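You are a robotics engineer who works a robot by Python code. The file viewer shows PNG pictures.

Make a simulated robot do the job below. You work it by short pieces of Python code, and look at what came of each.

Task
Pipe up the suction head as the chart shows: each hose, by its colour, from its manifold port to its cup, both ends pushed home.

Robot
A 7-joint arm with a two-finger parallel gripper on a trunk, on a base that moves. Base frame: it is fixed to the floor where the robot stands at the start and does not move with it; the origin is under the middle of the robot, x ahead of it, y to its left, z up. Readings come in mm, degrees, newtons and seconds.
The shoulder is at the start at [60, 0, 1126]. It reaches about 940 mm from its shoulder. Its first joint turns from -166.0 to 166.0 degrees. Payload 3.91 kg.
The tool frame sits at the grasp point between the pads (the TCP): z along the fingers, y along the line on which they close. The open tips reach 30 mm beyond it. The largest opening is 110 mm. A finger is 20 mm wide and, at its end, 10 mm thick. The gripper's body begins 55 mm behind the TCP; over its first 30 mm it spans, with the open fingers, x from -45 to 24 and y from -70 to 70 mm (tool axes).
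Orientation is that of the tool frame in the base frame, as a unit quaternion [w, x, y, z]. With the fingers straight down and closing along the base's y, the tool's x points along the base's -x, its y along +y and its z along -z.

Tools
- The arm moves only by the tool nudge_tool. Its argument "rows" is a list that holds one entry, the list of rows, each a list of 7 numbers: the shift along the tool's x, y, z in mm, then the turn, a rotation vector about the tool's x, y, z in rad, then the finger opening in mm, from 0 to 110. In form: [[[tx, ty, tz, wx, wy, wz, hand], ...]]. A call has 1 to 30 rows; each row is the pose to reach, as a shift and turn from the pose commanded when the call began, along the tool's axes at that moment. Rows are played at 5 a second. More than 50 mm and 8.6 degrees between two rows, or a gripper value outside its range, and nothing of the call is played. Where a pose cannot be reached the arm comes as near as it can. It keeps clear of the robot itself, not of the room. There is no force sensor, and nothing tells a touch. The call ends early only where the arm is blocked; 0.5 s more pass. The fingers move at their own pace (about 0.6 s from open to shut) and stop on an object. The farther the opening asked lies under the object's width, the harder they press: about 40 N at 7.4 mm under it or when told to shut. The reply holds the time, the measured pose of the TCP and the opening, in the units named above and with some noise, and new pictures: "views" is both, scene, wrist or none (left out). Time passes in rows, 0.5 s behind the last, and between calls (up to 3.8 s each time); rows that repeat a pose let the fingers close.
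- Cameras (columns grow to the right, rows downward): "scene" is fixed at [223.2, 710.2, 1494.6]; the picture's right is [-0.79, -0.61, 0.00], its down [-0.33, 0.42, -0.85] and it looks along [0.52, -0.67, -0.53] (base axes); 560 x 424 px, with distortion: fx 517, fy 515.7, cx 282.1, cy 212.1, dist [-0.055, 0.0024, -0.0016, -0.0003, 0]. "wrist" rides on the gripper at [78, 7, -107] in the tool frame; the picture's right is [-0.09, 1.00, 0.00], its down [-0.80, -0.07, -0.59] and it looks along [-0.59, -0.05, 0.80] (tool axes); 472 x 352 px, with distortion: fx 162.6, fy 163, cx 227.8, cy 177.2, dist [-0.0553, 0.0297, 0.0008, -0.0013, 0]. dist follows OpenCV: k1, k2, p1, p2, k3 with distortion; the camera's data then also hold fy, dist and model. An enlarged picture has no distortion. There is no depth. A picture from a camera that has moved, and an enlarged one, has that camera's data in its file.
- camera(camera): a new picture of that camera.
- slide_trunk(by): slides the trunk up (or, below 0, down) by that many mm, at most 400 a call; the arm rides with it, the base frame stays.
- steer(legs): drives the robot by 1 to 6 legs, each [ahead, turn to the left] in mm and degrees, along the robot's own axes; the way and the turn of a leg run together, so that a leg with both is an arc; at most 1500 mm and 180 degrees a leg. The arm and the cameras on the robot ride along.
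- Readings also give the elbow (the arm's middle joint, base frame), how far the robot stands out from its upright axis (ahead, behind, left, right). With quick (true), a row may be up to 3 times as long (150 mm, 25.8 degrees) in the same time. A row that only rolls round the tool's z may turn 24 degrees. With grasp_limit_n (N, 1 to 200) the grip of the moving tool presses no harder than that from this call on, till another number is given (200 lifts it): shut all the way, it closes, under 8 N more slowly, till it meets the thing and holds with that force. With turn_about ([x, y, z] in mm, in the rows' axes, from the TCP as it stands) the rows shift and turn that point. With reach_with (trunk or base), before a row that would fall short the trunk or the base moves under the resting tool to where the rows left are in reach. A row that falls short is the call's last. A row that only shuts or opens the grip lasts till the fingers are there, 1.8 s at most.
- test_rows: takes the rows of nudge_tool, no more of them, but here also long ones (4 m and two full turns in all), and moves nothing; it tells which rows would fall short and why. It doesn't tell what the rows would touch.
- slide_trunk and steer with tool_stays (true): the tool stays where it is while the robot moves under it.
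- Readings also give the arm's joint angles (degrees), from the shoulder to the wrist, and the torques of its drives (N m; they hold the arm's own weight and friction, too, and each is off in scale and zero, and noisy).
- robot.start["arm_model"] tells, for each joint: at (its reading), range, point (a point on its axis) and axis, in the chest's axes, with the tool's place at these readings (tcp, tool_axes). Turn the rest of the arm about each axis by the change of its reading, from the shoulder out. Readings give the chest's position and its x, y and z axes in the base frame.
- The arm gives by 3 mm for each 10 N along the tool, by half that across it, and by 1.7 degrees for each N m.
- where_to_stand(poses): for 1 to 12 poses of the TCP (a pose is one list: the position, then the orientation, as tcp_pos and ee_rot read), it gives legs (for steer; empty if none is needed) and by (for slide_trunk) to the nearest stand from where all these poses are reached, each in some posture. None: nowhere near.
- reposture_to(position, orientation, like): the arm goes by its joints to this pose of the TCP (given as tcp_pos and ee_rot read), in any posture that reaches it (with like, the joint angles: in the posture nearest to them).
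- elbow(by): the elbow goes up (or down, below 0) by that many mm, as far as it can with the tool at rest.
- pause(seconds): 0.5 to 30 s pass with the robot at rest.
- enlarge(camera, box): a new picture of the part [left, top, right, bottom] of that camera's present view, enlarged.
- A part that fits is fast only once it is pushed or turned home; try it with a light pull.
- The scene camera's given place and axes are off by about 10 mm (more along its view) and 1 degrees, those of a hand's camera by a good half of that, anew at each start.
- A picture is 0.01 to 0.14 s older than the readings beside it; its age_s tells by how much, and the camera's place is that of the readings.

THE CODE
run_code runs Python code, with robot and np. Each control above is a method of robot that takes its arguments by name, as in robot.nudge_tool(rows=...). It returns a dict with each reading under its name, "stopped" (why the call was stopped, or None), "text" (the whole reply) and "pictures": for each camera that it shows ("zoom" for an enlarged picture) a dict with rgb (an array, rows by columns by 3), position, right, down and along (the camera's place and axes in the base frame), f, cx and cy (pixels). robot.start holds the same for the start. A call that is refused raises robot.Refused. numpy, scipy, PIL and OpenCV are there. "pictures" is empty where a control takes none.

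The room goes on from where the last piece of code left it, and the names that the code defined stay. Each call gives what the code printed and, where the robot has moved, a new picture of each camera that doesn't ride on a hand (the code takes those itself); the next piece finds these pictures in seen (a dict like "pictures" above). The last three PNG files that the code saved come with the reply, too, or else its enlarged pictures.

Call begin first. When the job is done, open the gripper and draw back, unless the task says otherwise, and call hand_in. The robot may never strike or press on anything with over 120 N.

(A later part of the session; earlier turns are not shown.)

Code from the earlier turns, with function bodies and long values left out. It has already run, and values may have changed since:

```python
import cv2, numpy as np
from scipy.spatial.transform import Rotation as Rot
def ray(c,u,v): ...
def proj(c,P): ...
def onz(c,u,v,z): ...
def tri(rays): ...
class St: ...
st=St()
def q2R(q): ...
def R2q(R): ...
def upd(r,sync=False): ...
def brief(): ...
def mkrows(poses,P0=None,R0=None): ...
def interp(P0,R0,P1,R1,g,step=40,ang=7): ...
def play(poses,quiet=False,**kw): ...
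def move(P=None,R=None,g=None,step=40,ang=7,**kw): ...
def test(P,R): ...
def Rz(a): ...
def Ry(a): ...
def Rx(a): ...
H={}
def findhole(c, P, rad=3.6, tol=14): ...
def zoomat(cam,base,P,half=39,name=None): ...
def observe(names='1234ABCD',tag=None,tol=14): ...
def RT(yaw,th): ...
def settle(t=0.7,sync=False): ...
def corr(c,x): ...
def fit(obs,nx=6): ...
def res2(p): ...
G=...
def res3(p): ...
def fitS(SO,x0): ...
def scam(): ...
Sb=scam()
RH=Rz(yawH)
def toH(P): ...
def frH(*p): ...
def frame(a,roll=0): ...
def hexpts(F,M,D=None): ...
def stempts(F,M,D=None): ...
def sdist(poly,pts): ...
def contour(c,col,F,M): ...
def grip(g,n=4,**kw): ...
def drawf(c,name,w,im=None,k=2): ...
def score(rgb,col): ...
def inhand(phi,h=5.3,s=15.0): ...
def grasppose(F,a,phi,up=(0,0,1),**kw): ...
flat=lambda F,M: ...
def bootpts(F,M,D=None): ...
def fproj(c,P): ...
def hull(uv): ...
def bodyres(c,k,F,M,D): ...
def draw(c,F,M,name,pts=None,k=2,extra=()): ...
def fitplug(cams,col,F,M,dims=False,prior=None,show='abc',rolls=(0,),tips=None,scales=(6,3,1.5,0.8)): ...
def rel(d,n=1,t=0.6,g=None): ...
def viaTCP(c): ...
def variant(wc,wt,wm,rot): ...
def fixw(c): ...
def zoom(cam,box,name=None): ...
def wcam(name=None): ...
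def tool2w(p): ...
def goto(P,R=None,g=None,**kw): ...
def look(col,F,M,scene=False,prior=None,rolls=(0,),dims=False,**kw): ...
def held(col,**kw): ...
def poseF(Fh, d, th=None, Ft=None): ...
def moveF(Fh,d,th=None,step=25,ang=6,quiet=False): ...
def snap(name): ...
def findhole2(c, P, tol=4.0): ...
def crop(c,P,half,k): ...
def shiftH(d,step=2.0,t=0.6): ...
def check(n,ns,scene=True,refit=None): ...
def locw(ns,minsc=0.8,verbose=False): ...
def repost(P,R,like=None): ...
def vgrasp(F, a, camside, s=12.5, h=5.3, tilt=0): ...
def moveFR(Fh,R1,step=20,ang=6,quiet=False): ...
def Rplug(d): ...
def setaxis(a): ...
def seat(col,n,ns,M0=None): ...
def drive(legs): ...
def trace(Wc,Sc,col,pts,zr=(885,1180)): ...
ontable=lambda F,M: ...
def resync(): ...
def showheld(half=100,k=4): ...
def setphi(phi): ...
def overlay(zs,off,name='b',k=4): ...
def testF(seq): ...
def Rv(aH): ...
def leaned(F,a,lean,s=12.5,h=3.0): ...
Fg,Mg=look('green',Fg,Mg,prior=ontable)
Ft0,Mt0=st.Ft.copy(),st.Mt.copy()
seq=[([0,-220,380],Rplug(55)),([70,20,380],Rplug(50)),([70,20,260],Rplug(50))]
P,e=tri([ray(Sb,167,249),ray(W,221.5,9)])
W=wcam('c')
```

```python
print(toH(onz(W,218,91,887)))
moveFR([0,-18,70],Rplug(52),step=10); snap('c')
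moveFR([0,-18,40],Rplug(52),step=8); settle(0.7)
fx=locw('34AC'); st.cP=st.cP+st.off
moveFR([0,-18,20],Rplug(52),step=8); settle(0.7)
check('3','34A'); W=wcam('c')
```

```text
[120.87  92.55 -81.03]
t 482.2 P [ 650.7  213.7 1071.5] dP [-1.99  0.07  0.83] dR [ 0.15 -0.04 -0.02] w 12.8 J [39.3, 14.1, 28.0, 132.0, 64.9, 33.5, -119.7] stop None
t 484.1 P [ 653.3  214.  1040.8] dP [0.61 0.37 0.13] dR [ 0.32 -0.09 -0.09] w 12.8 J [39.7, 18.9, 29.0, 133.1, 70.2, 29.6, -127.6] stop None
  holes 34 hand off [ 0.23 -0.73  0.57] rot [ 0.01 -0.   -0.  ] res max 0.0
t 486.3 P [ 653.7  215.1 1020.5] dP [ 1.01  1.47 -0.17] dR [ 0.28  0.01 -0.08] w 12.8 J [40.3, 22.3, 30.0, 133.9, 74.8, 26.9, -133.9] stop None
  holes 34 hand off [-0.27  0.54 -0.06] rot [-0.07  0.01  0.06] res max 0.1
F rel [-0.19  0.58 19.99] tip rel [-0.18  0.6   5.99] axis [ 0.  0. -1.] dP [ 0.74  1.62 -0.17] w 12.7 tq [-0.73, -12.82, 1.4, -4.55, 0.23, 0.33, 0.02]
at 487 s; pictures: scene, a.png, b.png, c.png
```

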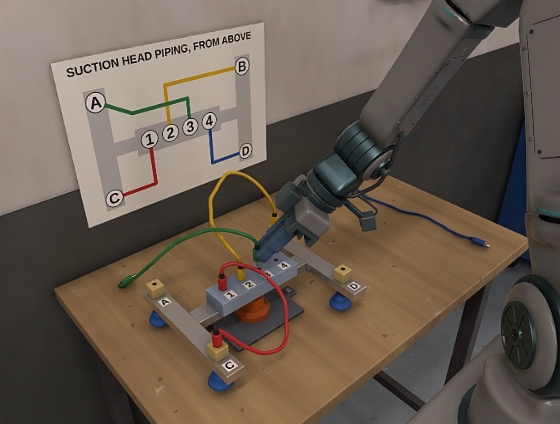

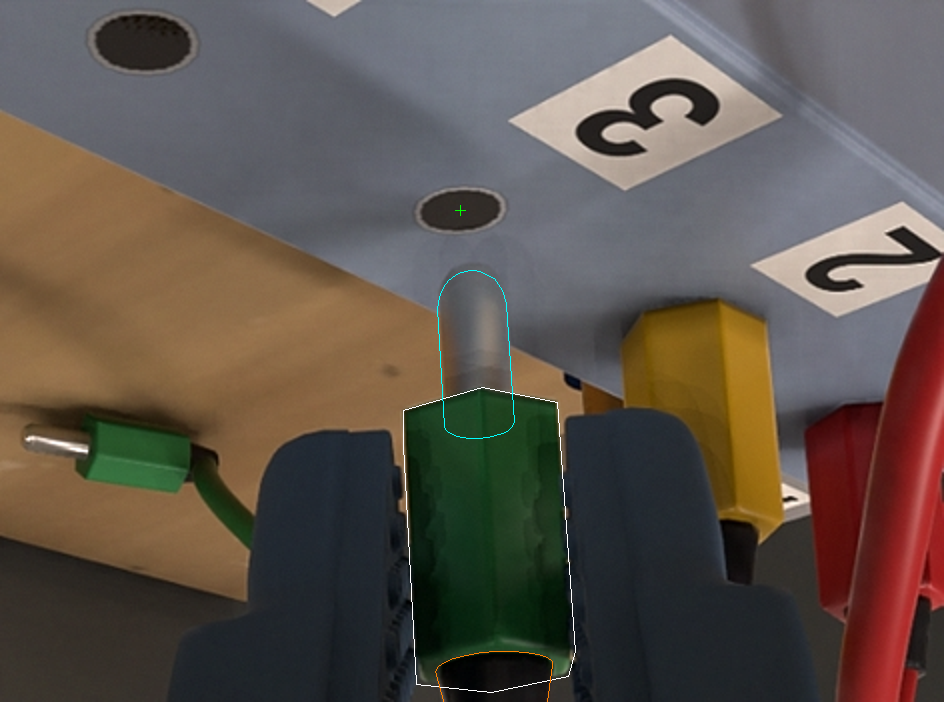

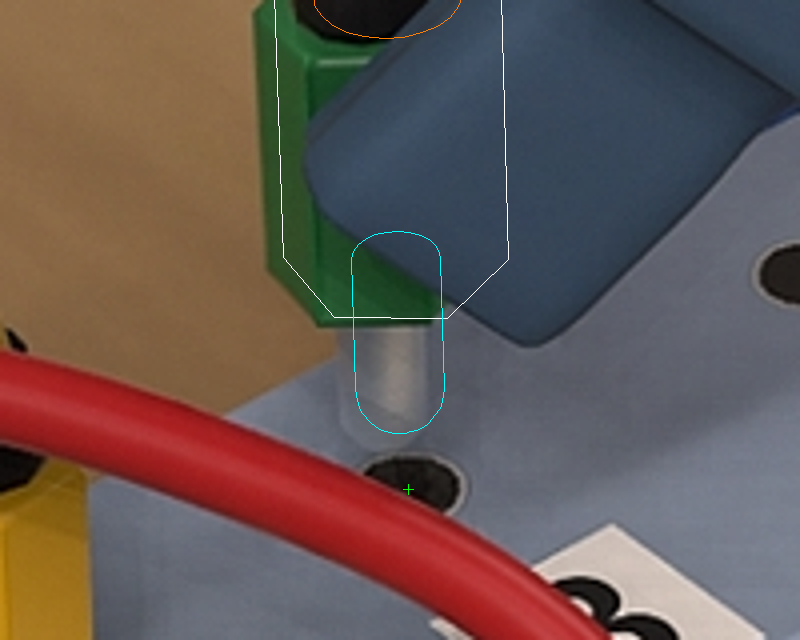

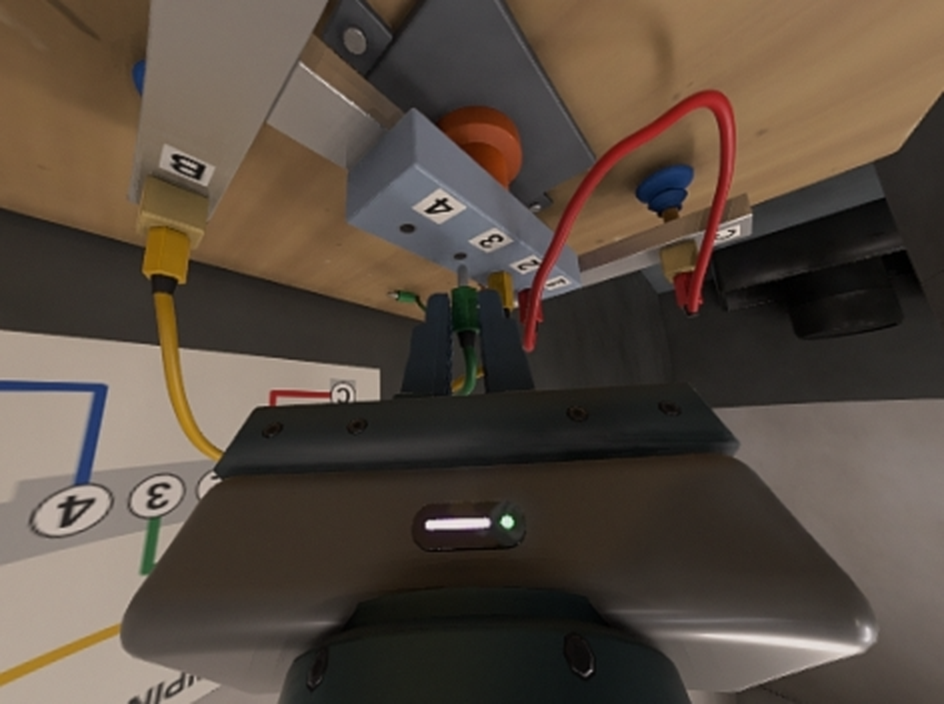

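```python
st.Ft=np.array([4.55,0,39.85]); setphi(48.5)
shiftH([-0.45,-1.35,-3]); check('3','34')
```

```text
holes 34 hand off [0.08 0.04 0.5 ] rot [-0.06  0.01  0.06] res max 0.1
F rel [ 0.26 -0.51 17.12] tip rel [ 0.18 -0.58  3.12] axis [-0.01 -0.01 -1.  ] dP [-0.62  0.62  1.13] w 12.7 tq [-0.71, -13.08, 1.4, -4.43, 0.24, 0.34, 0.01]
at 488 s; pictures: scene, a.png, b.png
```

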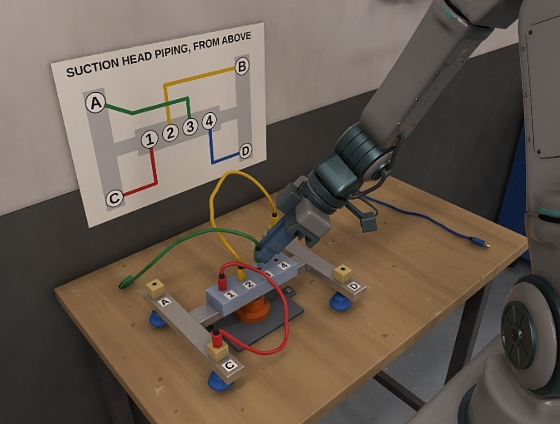

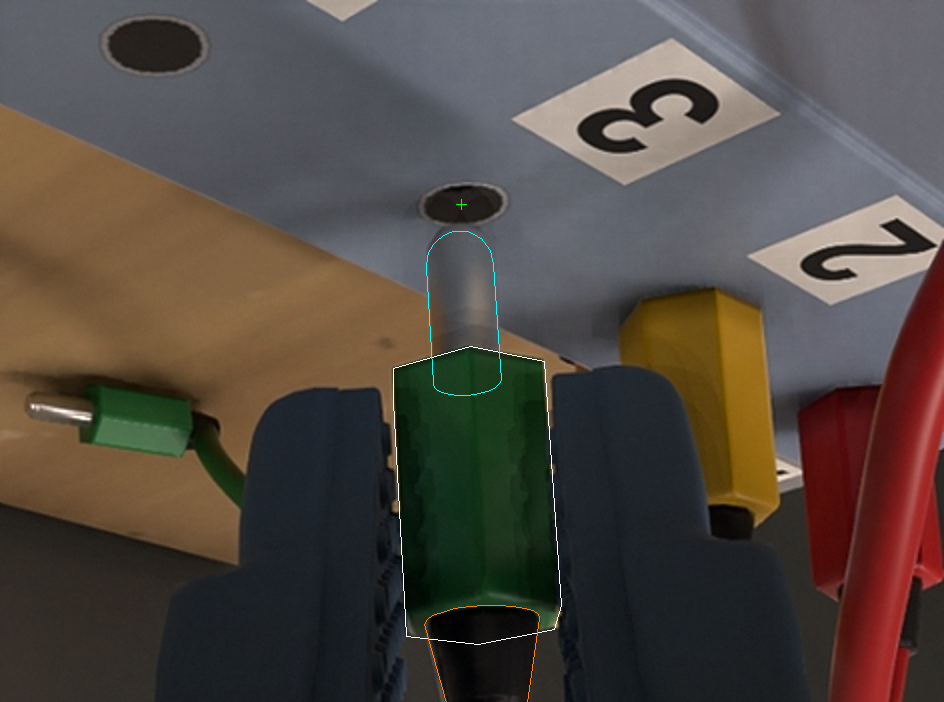

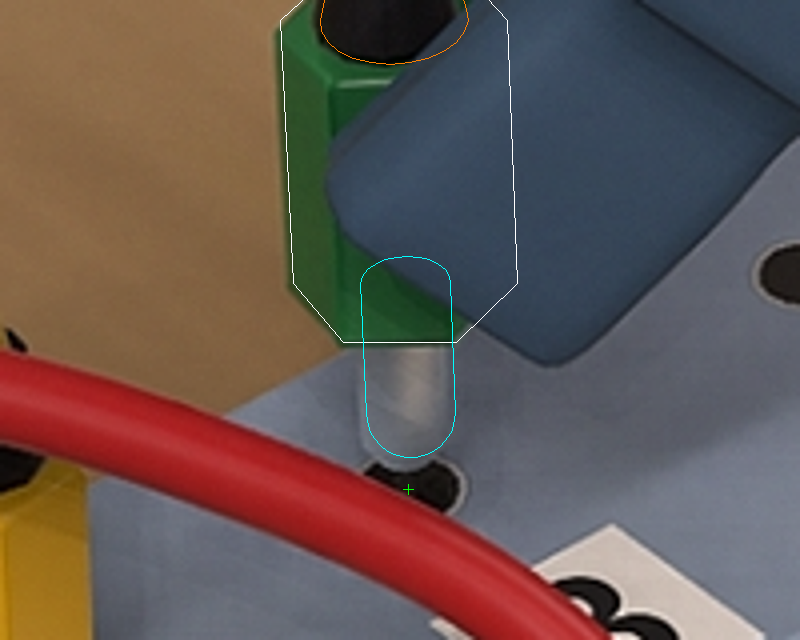

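```python
def gap(n,ns):
    # plug known to be in the hole: only its height is free
    fx=locw(ns); b=wcam(); zw=fx(zoomat('wrist',b,H[n]+[0,0,14])); Fw=zw['P']+zw['R']@st.Ft; Mw=zw['R']@st.Mt
    d=Fw-zw['position']; hv=d*[1,1,0]; t=((H[n]-zw['position'])@hv)/(d@hv); g=(zw['position']+t*d-H[n])[2]
    draw(zw,Fw,Mw,'a',extra=[H[n]]); print('  gap',round(g,2),'commanded',round((tool2w(st.Ft)-H[n])[2],2),'F rel',toH(Fw)-G[n],'w',st.w,'tq',st.r['joint torques']); return g
dv=np.array([np.cos(np.radians(52)),np.sin(np.radians(52)),0])
shiftH([-0.3,0.3,-1]); shiftH([0,0,-7]); gap('3','4')
shiftH(np.array([0,0,-5])+0.3*dv); gap('3','4')
shiftH(np.array([0,0,-4])+0.6*dv); gap('3','4')
```

```text
holes 4 hand off [0.34 0.43 0.93] rot [-0.  0.  0.] res max 0.0
  gap 9.63 commanded 8.58 F rel [0.16 0.19 9.52] w 12.9 tq [-0.67, -12.15, 1.08, -3.59, 0.05, 0.06, 0.04]
  holes 4 hand off [0.53 0.57 1.41] rot [-0.  0.  0.] res max 0.0
  gap 5.45 commanded 3.58 F rel [0.68 0.59 5.08] w 12.9 tq [-0.7, -11.18, 0.86, -2.44, -0.15, -0.22, 0.04]
  holes 4 hand off [1.33 0.76 2.83] rot [-0.01  0.    0.  ] res max 0.0
  gap 3.49 commanded -0.42 F rel [1.77 1.43 2.56] w 13.3 tq [-0.83, -9.6, 0.32, -1.98, -0.26, -0.83, 0.02]
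at 495 s; pictures: scene, a.png
```

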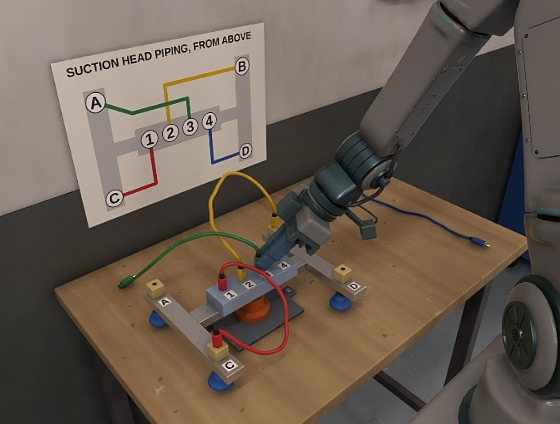

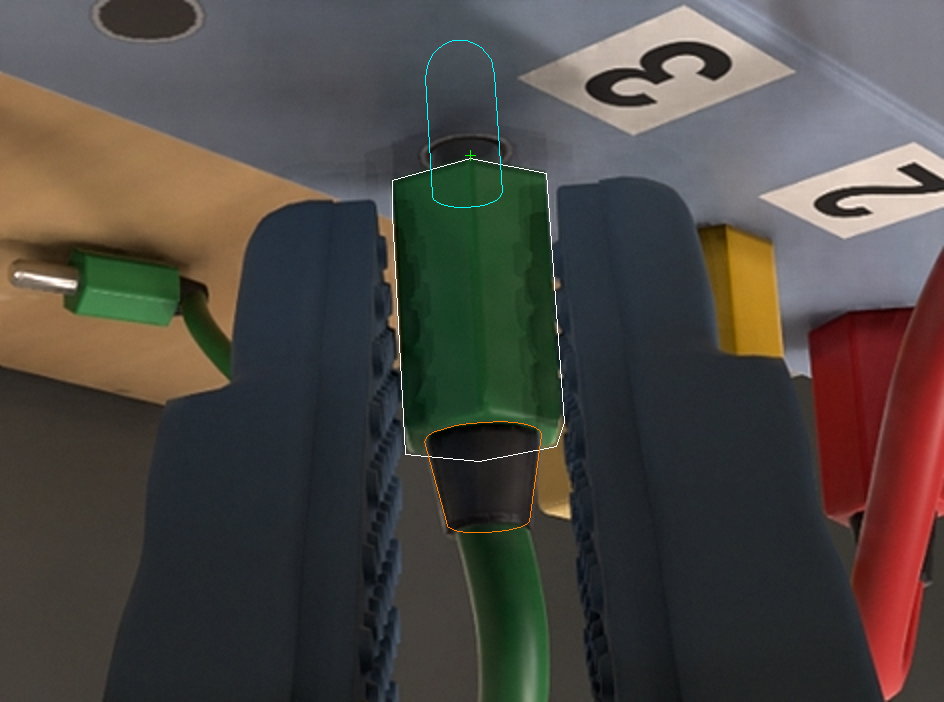

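```python
zs=zoomat('scene',Sb,H['3']+[0,0,10],47); Mw=st.eR@st.Mt
draw(crop(zs,H['3']+[0,0,18],100,4),H['3']+[0,0,3.8],Mw,'b',k=4,extra=[H['3']])
shiftH(np.array([0,0,-2.5])+0.4*dv); gap('3','4')
shiftH(np.array([0,0,-2.5])); gap('3','4')
shiftH(np.array([0,0,-1.5])); gap('3','4')
zs=zoomat('scene',Sb,H['3']+[0,0,10],47)
draw(crop(zs,H['3']+[0,0,18],100,4),H['3'],Mw,'c',k=4,extra=[H['3']])
```

```text
holes 4 hand off [0.91 0.59 2.11] rot [-0.01  0.    0.  ] res max 0.0
  gap 0.18 commanded -2.92 F rel [ 1.64  1.42 -0.72] w 13.3 tq [-0.9, -10.13, 0.73, -2.12, -0.19, -0.49, 0.01]
  holes 4 hand off [1.49 0.9  3.47] rot [-0.01  0.    0.  ] res max 0.0
  gap -0.48 commanded -5.42 F rel [ 2.32  1.93 -1.71] w 13.3 tq [-0.38, -9.12, 0.0, -1.9, -0.29, -1.05, -0.04]
  holes 4 hand off [1.86 1.21 4.53] rot [-0.01  0.    0.01] res max 0.0
  gap -0.52 commanded -6.92 F rel [ 2.82  2.41 -2.01] w 13.3 tq [-0.15, -7.75, -0.76, -0.6, -0.44, -1.66, 0.04]
at 498 s; pictures: scene, b.png, a.png, c.png
```

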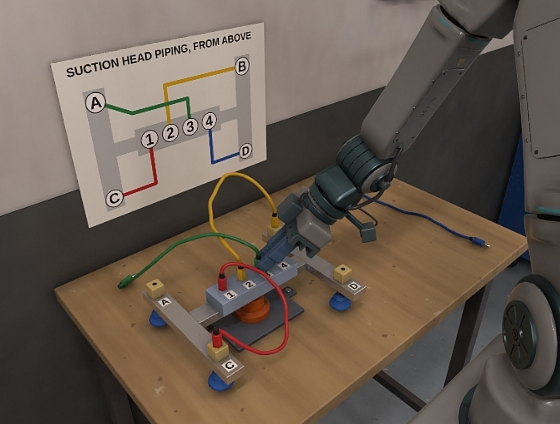

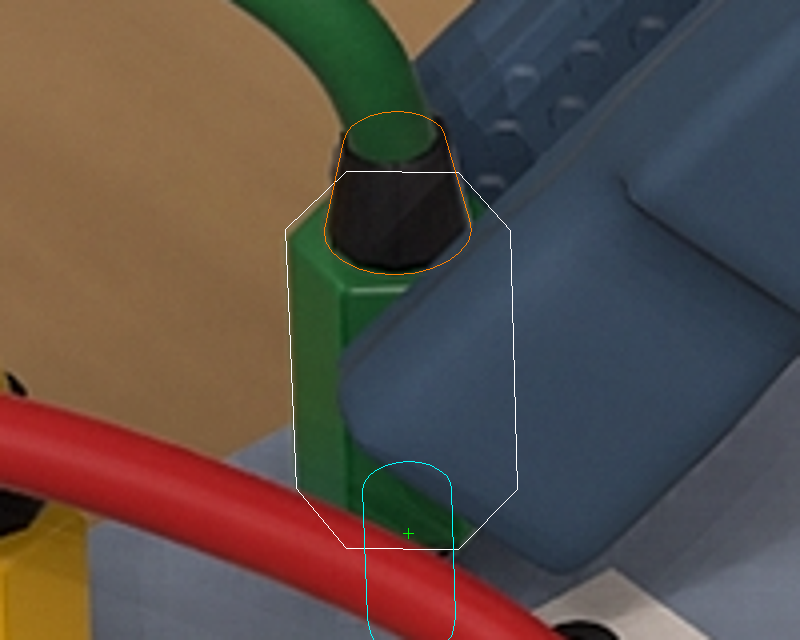

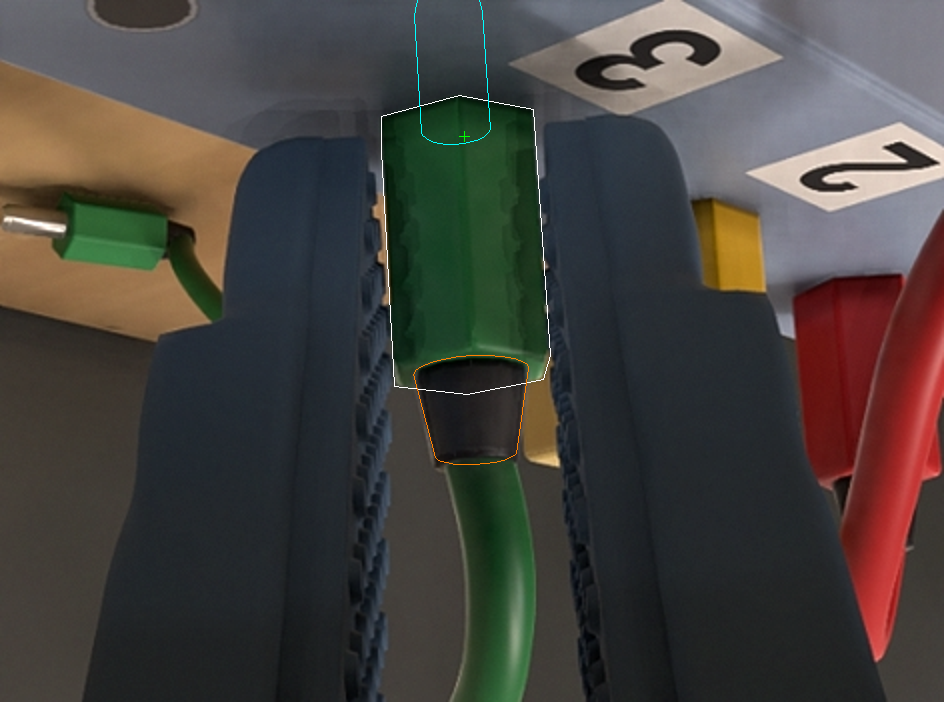

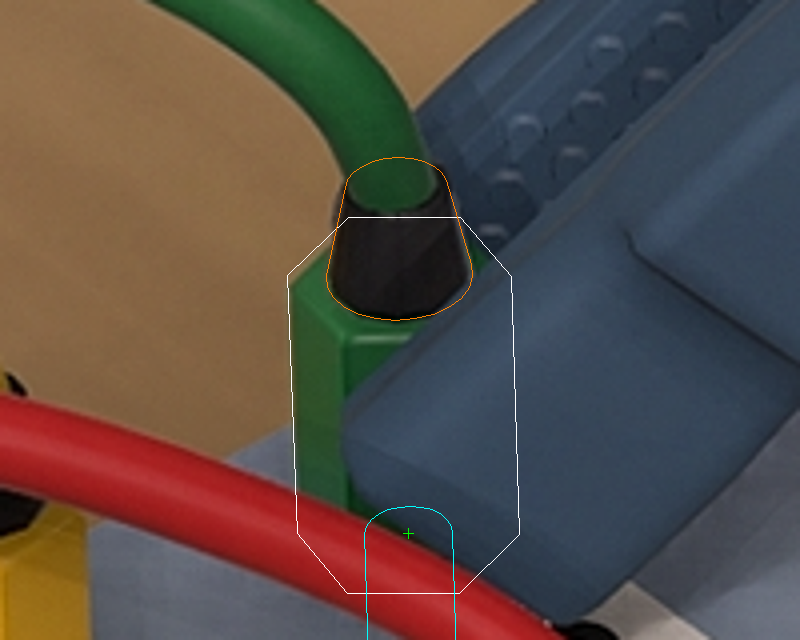

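```python
shiftH(np.array([0,0,6.4+2.3])-1.3*dv); gap('3','4')
shiftH([0,0,-2.3])
grip(23,4); move(st.cP-st.cR[:,2]*28+[0,0,4],step=10); settle(0.5)
seat('green','3','4')
move(st.cP-st.cR[:,2]*30+[0,0,120],step=25)
move(frH(20,60,260),RT(0,10)); move(frH(140,150,200),RT(0,0)); settle(0.7)
W=wcam('b')
```

```text
holes 4 hand off [-0.51 -0.35 -1.17] rot [ 0. -0. -0.] res max 0.0
  gap -0.06 commanded 1.78 F rel [-0.89 -0.77  0.44] w 13.3 tq [-1.28, -15.47, 2.57, -6.57, 0.56, 1.06, 0.08]
t 502.6 P [ 651.2  213.8 1000.4] dP [-0.56  1.07 -0.17] dR [-0.07  0.11  0.08] w 23.3 J [40.8, 25.8, 30.6, 134.2, 78.7, 24.5, -140.0] stop None
t 503.8 P [ 637.3  201.5 1025.5] dP [-0.78  1.02 -0.2 ] dR [-0.07  0.11  0.08] w 23.3 J [42.1, 20.4, 28.5, 134.9, 71.9, 29.4, -133.2] stop None
  holes 4 hand off [ 0.25 -0.82 -0.61] rot [-0.  0. -0.] res max 0.0
fit cost 232.0 med 0.59 F [668.89 228.11 967.95] H [  0.01 -18.03  -0.08] axis [-0.01 -0.01 -1.  ] corner [ 0.14 -0.99  0.01] {}
gap 3 -0.08225883323041216
t 505.9 P [ 622.2  187.8 1167.8] dP [-1.21  0.45 -0.54] dR [-0.07  0.11  0.08] w 23.3 J [42.9, 0.1, 23.3, 127.3, 52.5, 51.1, -105.1] stop None
t 507.9 P [ 701.5  302.8 1227. ] dP [-0.85  1.42 -1.03] dR [-0.1   0.02 -0.12] w 23.3 J [19.5, 11.0, 39.4, 98.2, -9.6, 63.7, 12.8] stop None
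t 509.3 P [ 835.9  369.3 1166.5] dP [-0.45  0.52 -1.53] dR [-0.11 -0.    0.23] w 23.3 J [-1.0, 42.6, 36.4, 62.1, -24.0, 82.2, 23.0] stop None
at 510 s; pictures: scene, a.png, b.png
```

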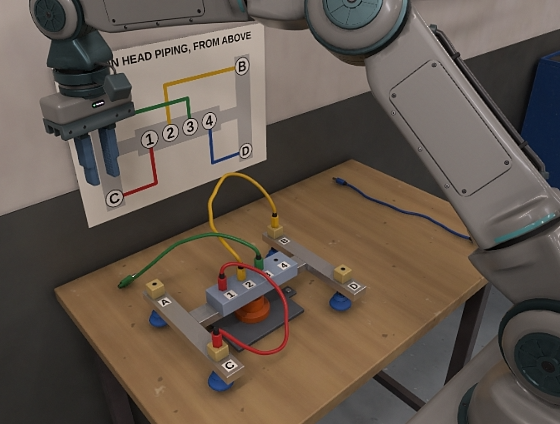

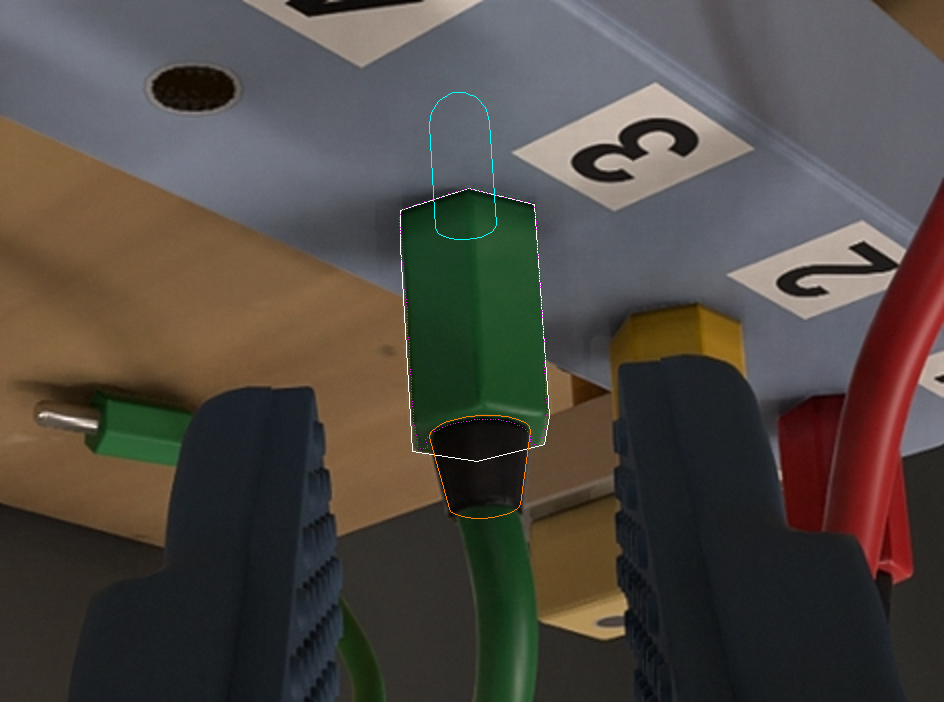

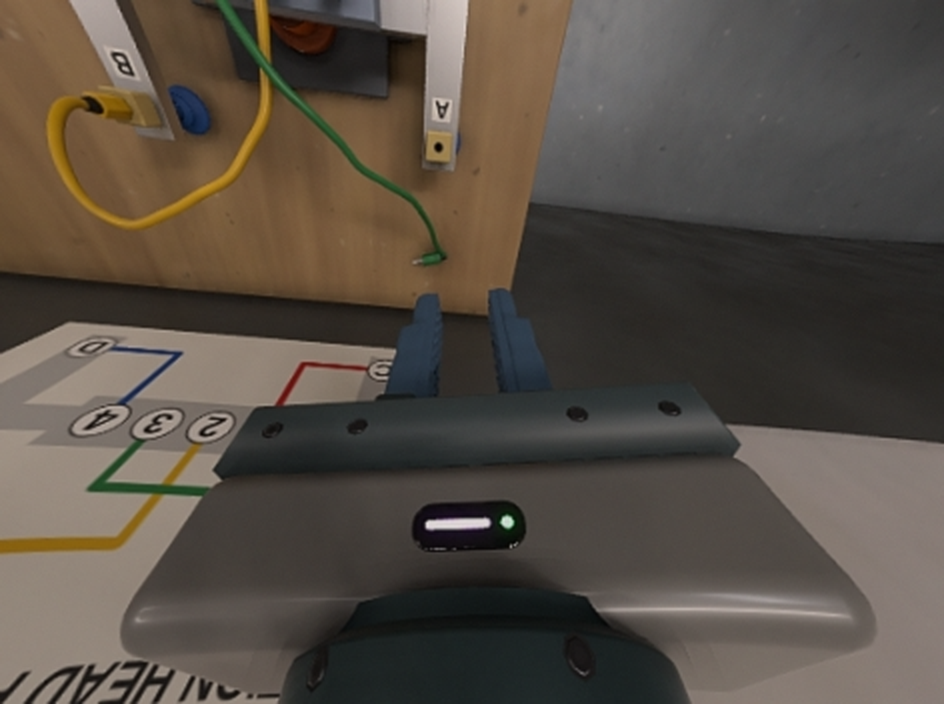

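```python
Pf=onz(W,215.5,129,887); print(toH(Pf))
za=zoomat('scene',Sb,Pf,47,'b'); zb=zoomat('wrist',W,Pf,39,'a')
a=onz(W,207,131.5,887)-onz(W,222,127.5,887); a/=np.linalg.norm(a)
Fg,Mg=fitplug([zb,za],'green',Pf+10*a,frame(a,0),rolls=(0,20,40),prior=ontable); print(np.degrees(np.arctan2(*(Mg[:,2]@RH)[[1,0]])))
```

```text
[210.74 121.28 -81.03]
fit cost 6598.9 med 60.73 F [902.9  318.16 887.2 ] H [214.44 111.92 -80.83] axis [ 0.15 -0.99  0.  ] corner [0.96 0.14 0.26] {}
-71.23526806391465
at 510 s; pictures: a.png, b.png
```

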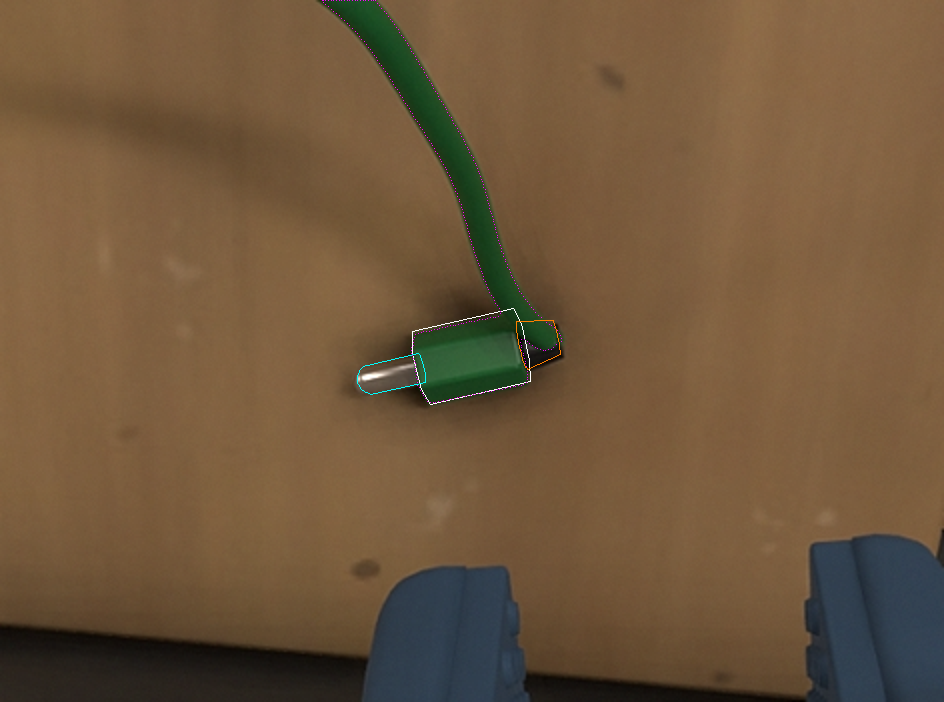

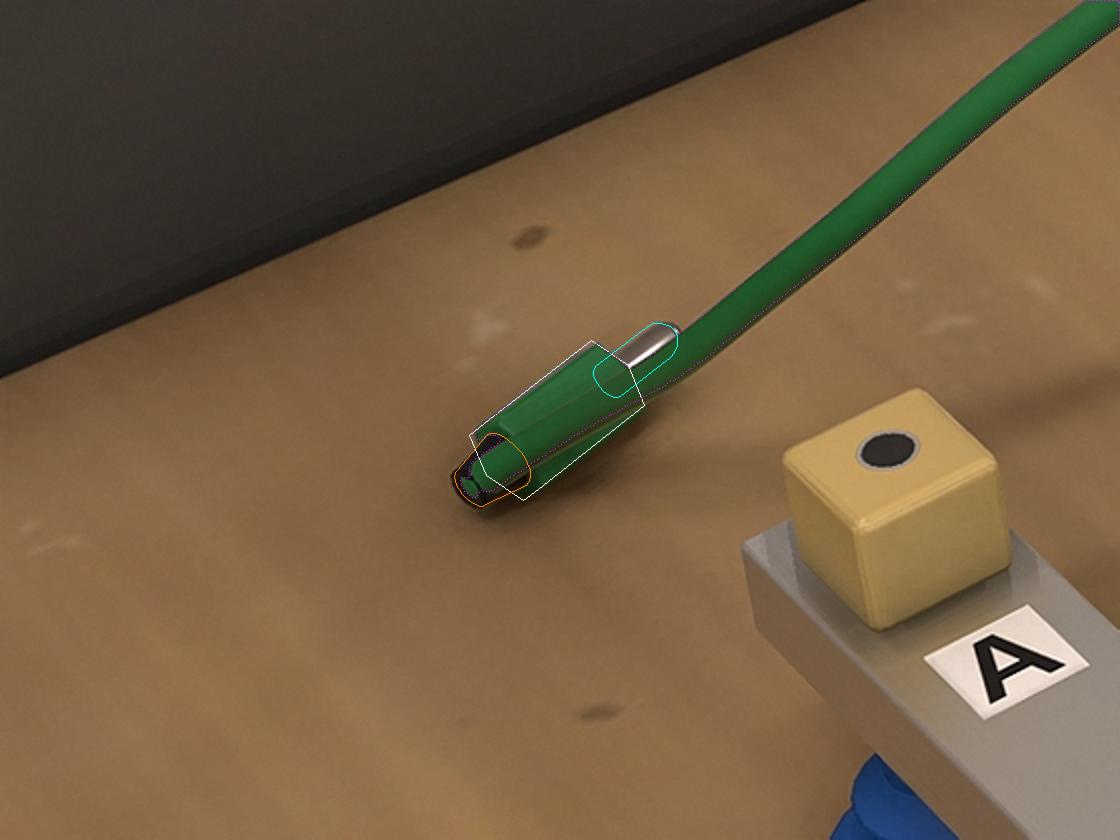

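```python
Sline=np.array([(485,478),(520,458),(560,437),(640,390),(690,352),(760,295),(900,185),(1010,85),(1100,15)])/2-.25
tt=np.linspace(0,len(Sline)-1,400); Sd=np.stack([np.interp(tt,np.arange(len(Sline)),Sline[:,k]) for k in (0,1)],1)
ag=Mg[:,2]; lat=np.cross([0,0,1.],ag)
for p in [(540,333),(512,303),(490,255),(478,200),(450,130),(410,60)]:
    rw=ray(zb,p[0]/2-.25,p[1]/2-.25); c=[tri([rw,ray(za,*q)]) for q in Sd]; i=int(np.argmin([x[1][0] for x in c])); P=c[i][0]
    print(p,toH(P),'along',((P-Fg)@ag).round(1),'lat',((P-Fg)@lat).round(1),'up',(P[2]-887).round(1),c[i][1])
```

```text
(540, 333) [203.85 136.05 -79.07] along -26.2 lat -2.3 up 2.0 [0.0, 0.0]
(512, 303) [195.53 130.01 -71.39] along -23.2 lat -12.1 up 9.6 [0.0, 0.0]
(490, 255) [182.66 125.44 -59.7 ] along -23.0 lat -25.7 up 21.3 [0.0, 0.0]
(478, 200) [168.86 123.07 -47.05] along -25.2 lat -39.6 up 34.0 [0.0, 0.0]
(450, 130) [152.77 118.36 -30.31] along -25.9 lat -56.3 up 50.7 [0.0, 0.0]
(410, 60) [138.69 112.41 -14.83] along -24.8 lat -71.6 up 66.2 [0.1, 0.1]
at 510 s; pictures: none, as the robot has not moved
```

```python
def leaned2(F,a,lean,dy,s=11.8,h=4.2):
    Cc=F-s*a; a2=Rz(dy)@a; F2=Cc+s*a2
    P,R=vgrasp(F2,a2,-1,s=s,h=h); Q=Rot.from_rotvec(np.radians(lean)*a2).as_matrix()
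    return F2+Q@(P-F2),Q@R
Pg,Rg=leaned2(Fg,Mg[:,2],5,12); print(Rg[:,2]@RH,[toH(Pg+Rg@p).round(0).tolist() for p in ([24,70,-55],[24,-70,-55],[-24,70,-55],[-24,-70,-55],[79,2,-114])])
print(test(Pg,Rg))
move(Pg-Rg[:,2]*200,Rg,g=24); goto(Pg-Rg[:,2]*35,Rg,step=22); print(toH(st.r['elbow']))
b=wcam('b'); zw=zoomat('wrist',b,Fg-8*Mg[:,2]); draw(zw,Fg,Mg,'a')
```

```text
[ 0.07  0.04 -1.  ] [[252.0, 176.0, 6.0], [132.0, 104.0, -6.0], [277.0, 135.0, 6.0], [157.0, 63.0, -6.0], [161.0, 186.0, 59.0]]
every row is in reach
t 512.4 P [ 883.6  322.6 1112.4] dP [ 0.9  -0.35  0.26] dR [0.14 0.17 0.03] w 23.3 J [-3.5, 46.0, 21.9, 60.7, -15.2, 71.1, 82.5] stop None
t 514.9 P [895.  328.4 946.6] dP [-1.17  0.42 -1.16] dR [0.23 0.1  0.22] w 23.3 J [-4.9, 57.7, 19.0, 65.6, -17.9, 54.5, 84.2] stop None
[-104.    -14.75  333.67]
at 515 s; pictures: scene, b.png, a.png
```

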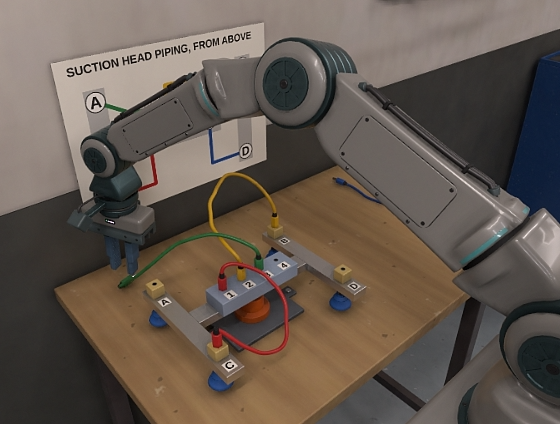

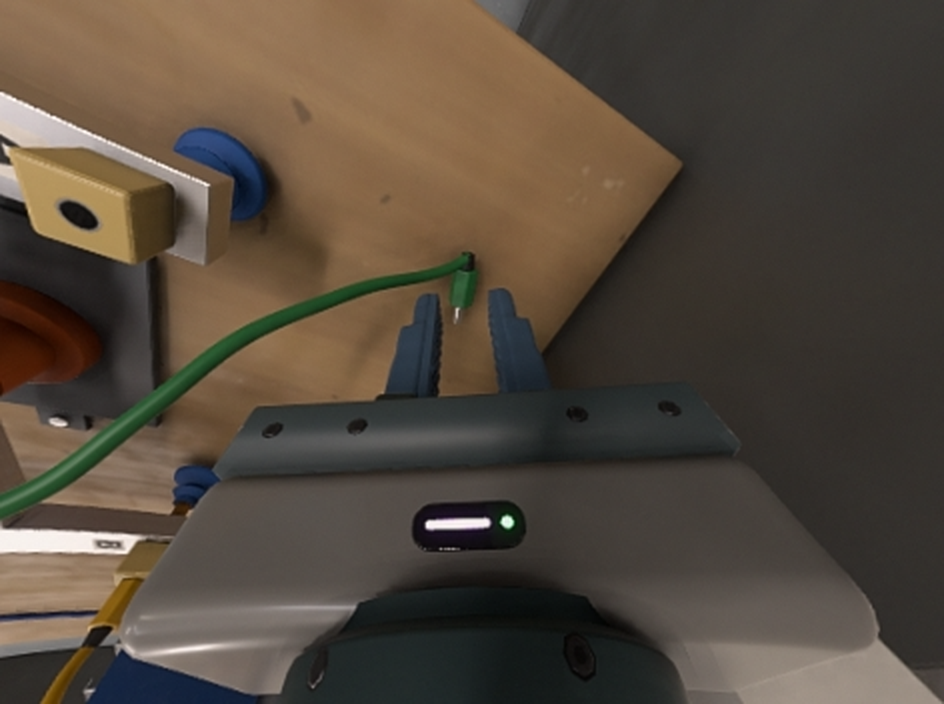

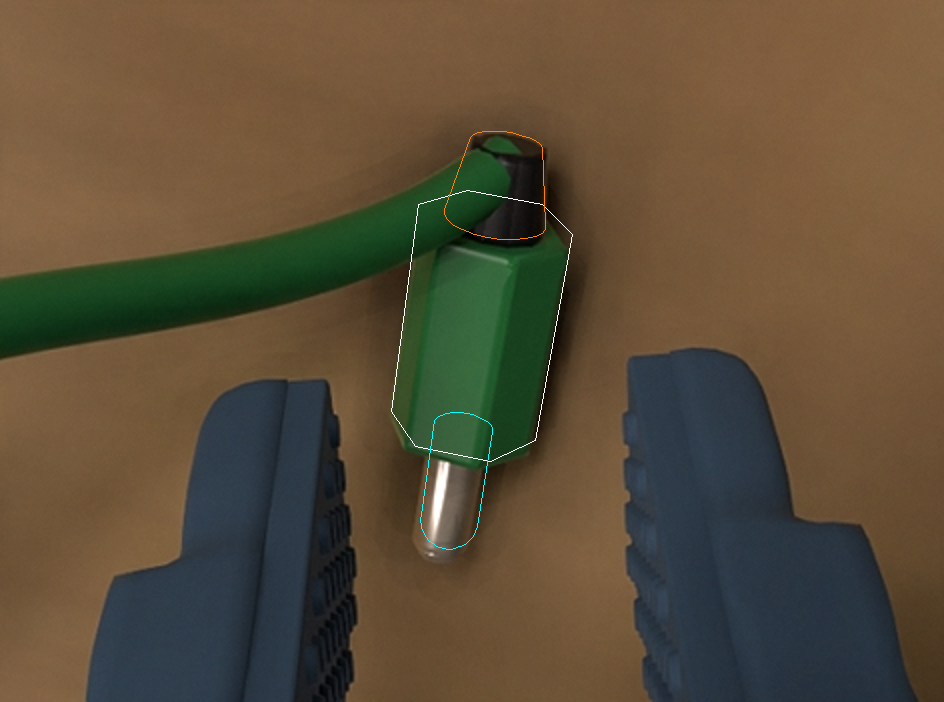

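```python
_contour=contour
def contour(c,col,F,M):
    k=_contour(c,col,F,M)
    if k is None: return None
    s=c['f']/((F-c['position'])@c['along'])
    return k[sdist(hull(fproj(c,hexpts(F,M))),k)<st.band*s]
st.band=1.5
Fg,Mg=look('green',Fg+0.6*Mg[:,2],Mg,prior=ontable,rolls=(0,20,40))
Pg,Rg=leaned2(Fg,Mg[:,2],5,12)
goto(Pg-Rg[:,2]*12,Rg,step=8); goto(Pg,Rg,step=4)
Fg,Mg=look('green',Fg,Mg,prior=ontable)
```

```text
fit cost 244.5 med 0.43 F [902.61 317.51 887.2 ] H [214.27 111.23 -80.83] axis [ 0.13 -0.99  0.  ] corner [0.87 0.11 0.47] {}
 in tool [-12.18  -2.84  60.52] axis [-0.97 -0.23 -0.02] phi -178.7
t 516.4 P [897.3 329.1 924.3] dP [-0.68  0.97 -0.56] dR [0.12 0.08 0.42] w 23.3 J [-5.5, 59.9, 18.0, 65.1, -17.9, 52.7, 85.1] stop None
t 518.0 P [898.1 330.6 912.3] dP [-0.87  2.13 -0.6 ] dR [0.12 0.08 0.42] w 23.3 J [-5.7, 61.1, 17.7, 64.8, -17.9, 51.8, 85.2] stop None
fit cost 731.2 med 1.39 F [902.78 316.8  887.2 ] H [214.56 110.57 -80.83] axis [ 0.13 -0.99  0.  ] corner [0.86 0.11 0.5 ] {}
 in tool [-12.31  -2.59  25.55] axis [-0.98 -0.21 -0.02] phi -178.8
at 518 s; pictures: scene, a.png
```

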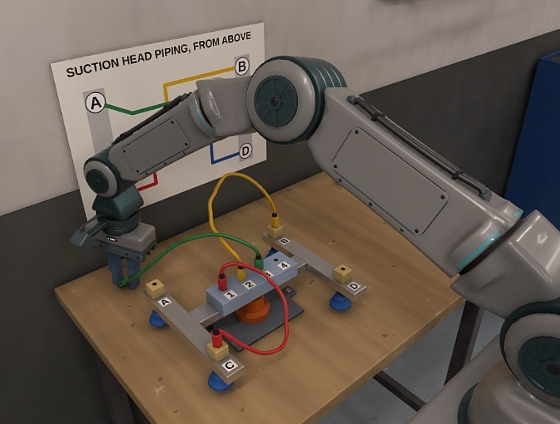

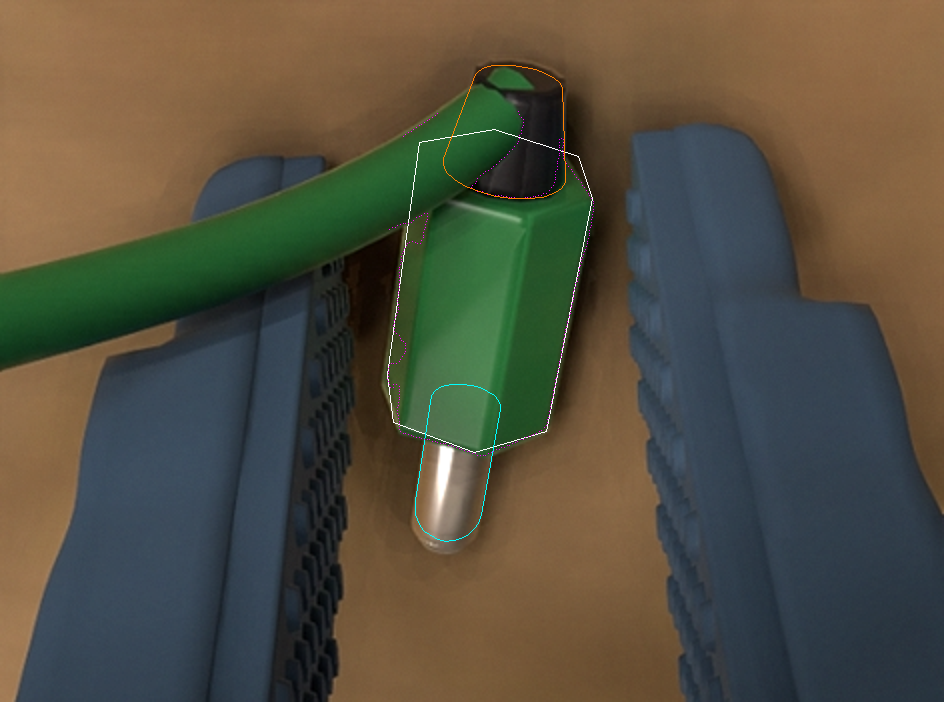

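```python
grip(19,2,quiet=True); grip(15,2,quiet=True); grip(0,4)
st.Ft=np.array([-12.6,0,25.4]); setaxis([-1,0,0])
shiftH([-2,0,12],step=6,t=0.5); moveFR([165,135,30],st.cR,step=15); settle(0.5)
showheld(130,4)
```

```text
t 520.8 P [898.4 330.9 913. ] dP [-0.57  2.43  0.1 ] dR [0.02 0.15 0.49] w 13.2 J [-5.8, 61.1, 17.7, 64.7, -17.9, 52.0, 85.2] stop None
t 524.4 P [ 851.5  361.7 1022.4] dP [-0.54  0.94 -0.93] dR [0.12 0.08 0.42] w 13.2 J [-6.4, 46.0, 19.8, 75.9, -16.0, 55.9, 89.0] stop None
at 525 s; pictures: scene, a.png, b.png
```

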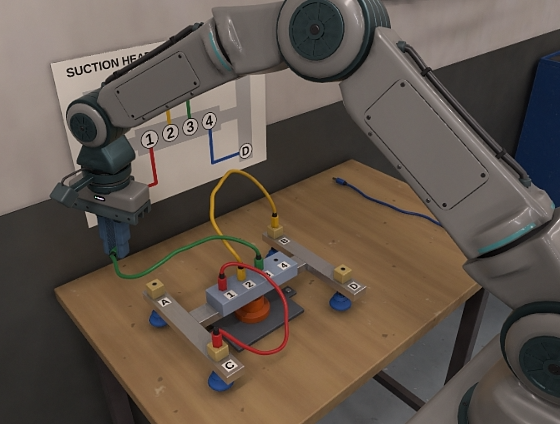

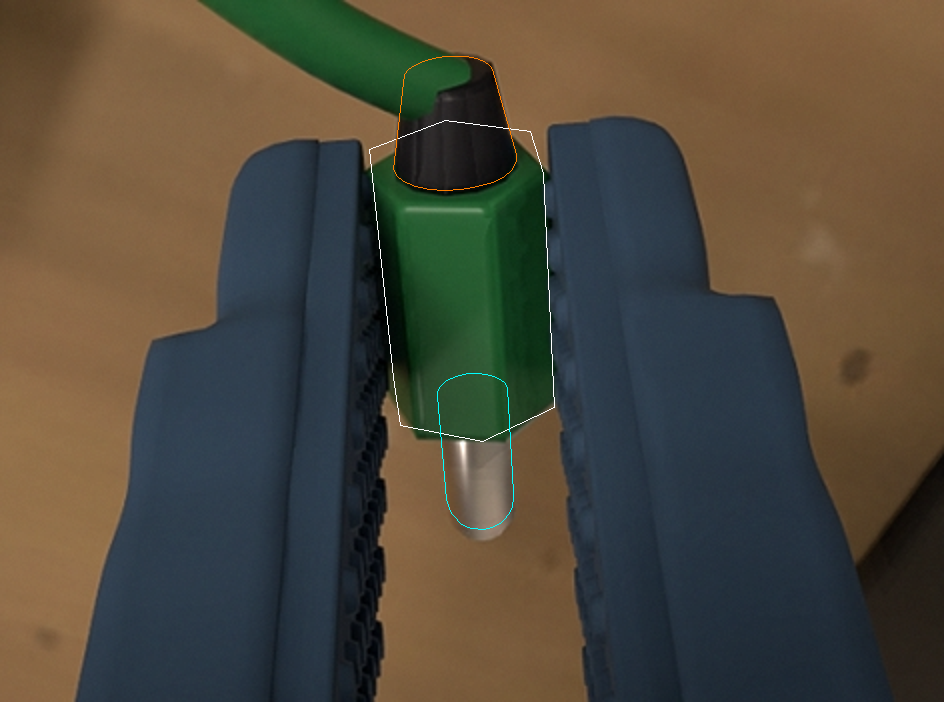

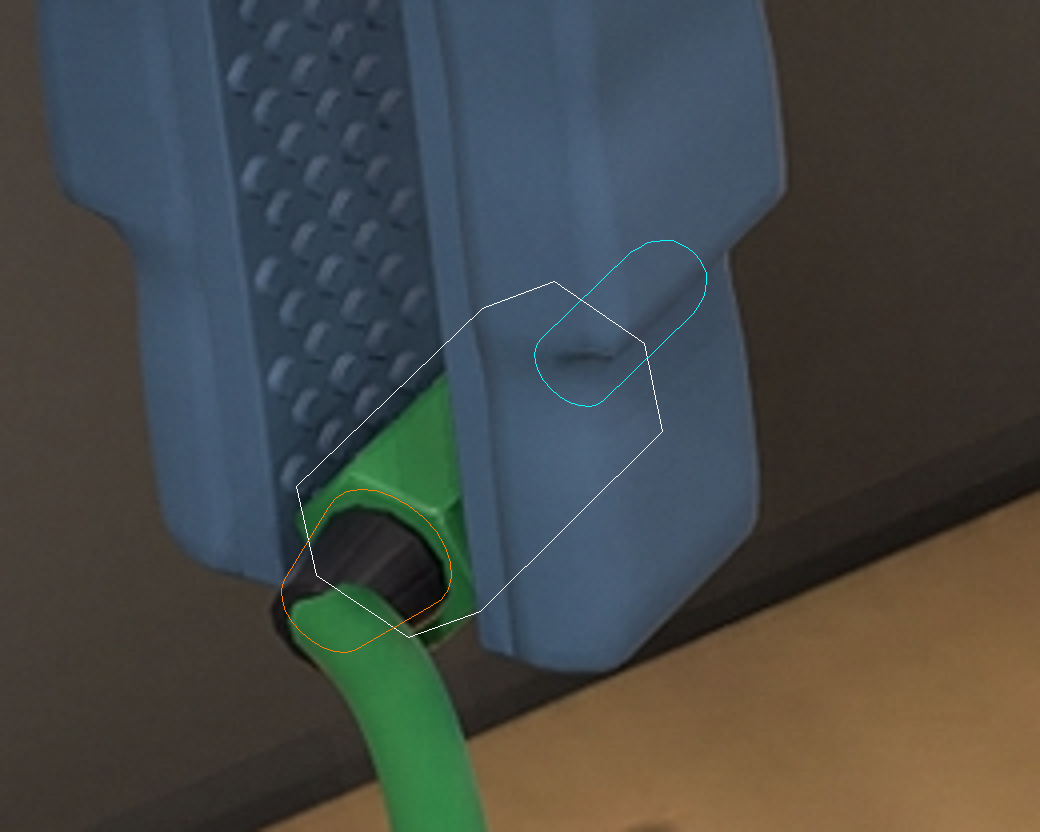

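```python
st.Ft=np.array([-12.8,0,25.3])
seq=[([150,150,70],Rv(0)),([140,150,80],Rv(105)),([105,140,80],Rplug(-75)),([85,125,35],Rplug(-75)),([85,125,-6],Rplug(-75))]
print(testF(seq))
for F_,R_ in seq[:2]: moveFR(F_,R_,step=18)
snap('b')
for F_,R_ in seq[2:4]: moveFR(F_,R_,step=18)
settle(0.7); print(toH(st.r['elbow'])); W=wcam('a')
```

```text
every row is in reach
t 527.6 P [ 834.   371.9 1062.4] dP [ 0.4   2.62 -0.93] dR [0.24 0.09 0.3 ] w 13.2 J [-0.4, 46.1, 33.8, 73.1, -25.4, 68.0, 35.6] stop None
t 531.6 P [ 836.8  355.7 1072.5] dP [-0.63 -0.33 -0.83] dR [0.08 0.08 0.27] w 13.2 J [10.7, 53.1, 55.7, 72.2, -42.8, 75.8, -61.2] stop None
t 535.2 P [ 797.7  390.6 1059.4] dP [-0.31  0.27 -1.43] dR [ 0.06 -0.17  0.15] w 13.2 J [-43.0, 63.3, -4.5, 68.0, -69.1, 107.0, -46.4] stop None
t 536.2 P [ 775.4  380.1 1015.1] dP [-0.27  1.01 -0.73] dR [ 0.  -0.   0.1] w 13.2 J [-45.4, 64.9, -7.9, 74.2, -64.6, 102.7, -40.0] stop None
[-185.47  196.49  287.57]
at 537 s; pictures: scene, b.png, a.png
```

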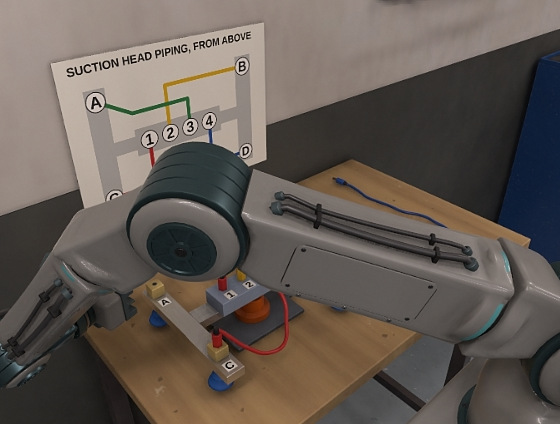

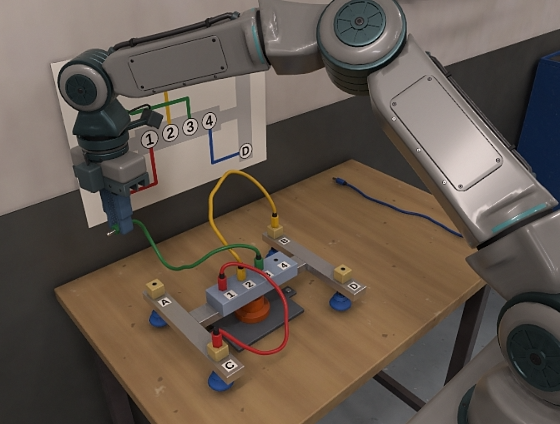

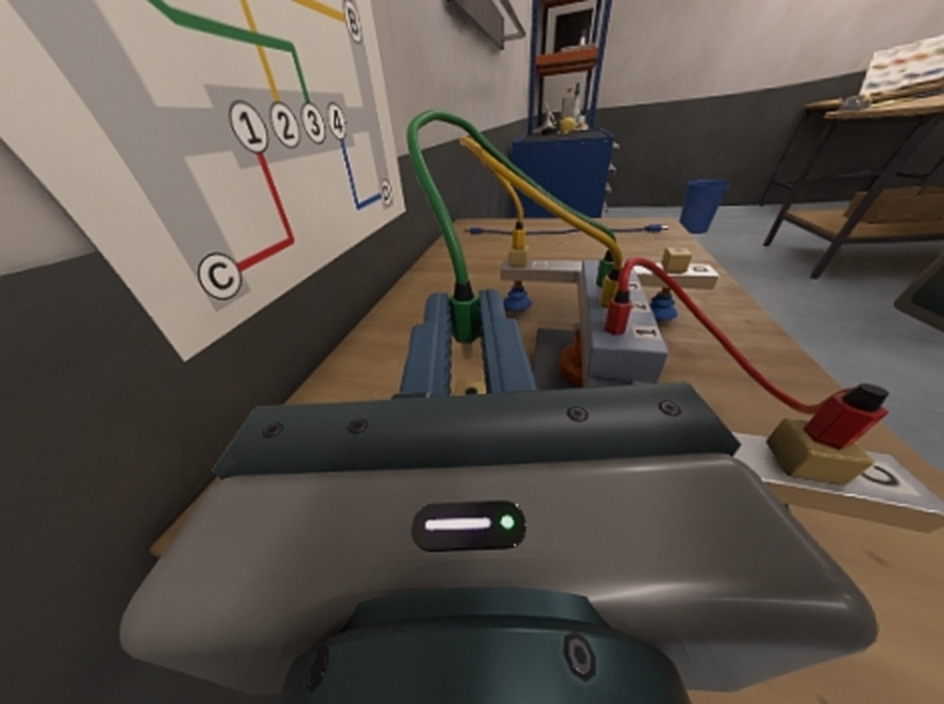

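```python
moveFR(np.array(G['A'])+[0,0,20],Rplug(-75),step=8); settle(0.7)
check('A','A4D')
```

```text
t 537.9 P [775.8 380.  993.8] dP [ 0.13  0.91 -1.03] dR [ 0.   -0.11 -0.02] w 13.2 J [-45.2, 67.4, -7.8, 72.7, -64.1, 102.3, -38.9] stop None
  holes AD hand off [ 0.31  1.29 -0.41] rot [-0.06  0.06  0.05] res max 0.0
F rel [ 0.38  1.31 19.6 ] tip rel [0.4 1.3 5.6] axis [ 0. -0. -1.] dP [-0.23  0.88 -0.93] w 13.2 tq [-0.74, -25.16, -1.68, -5.15, -0.87, 0.64, 0.02]
at 539 s; pictures: scene, a.png, b.png
```

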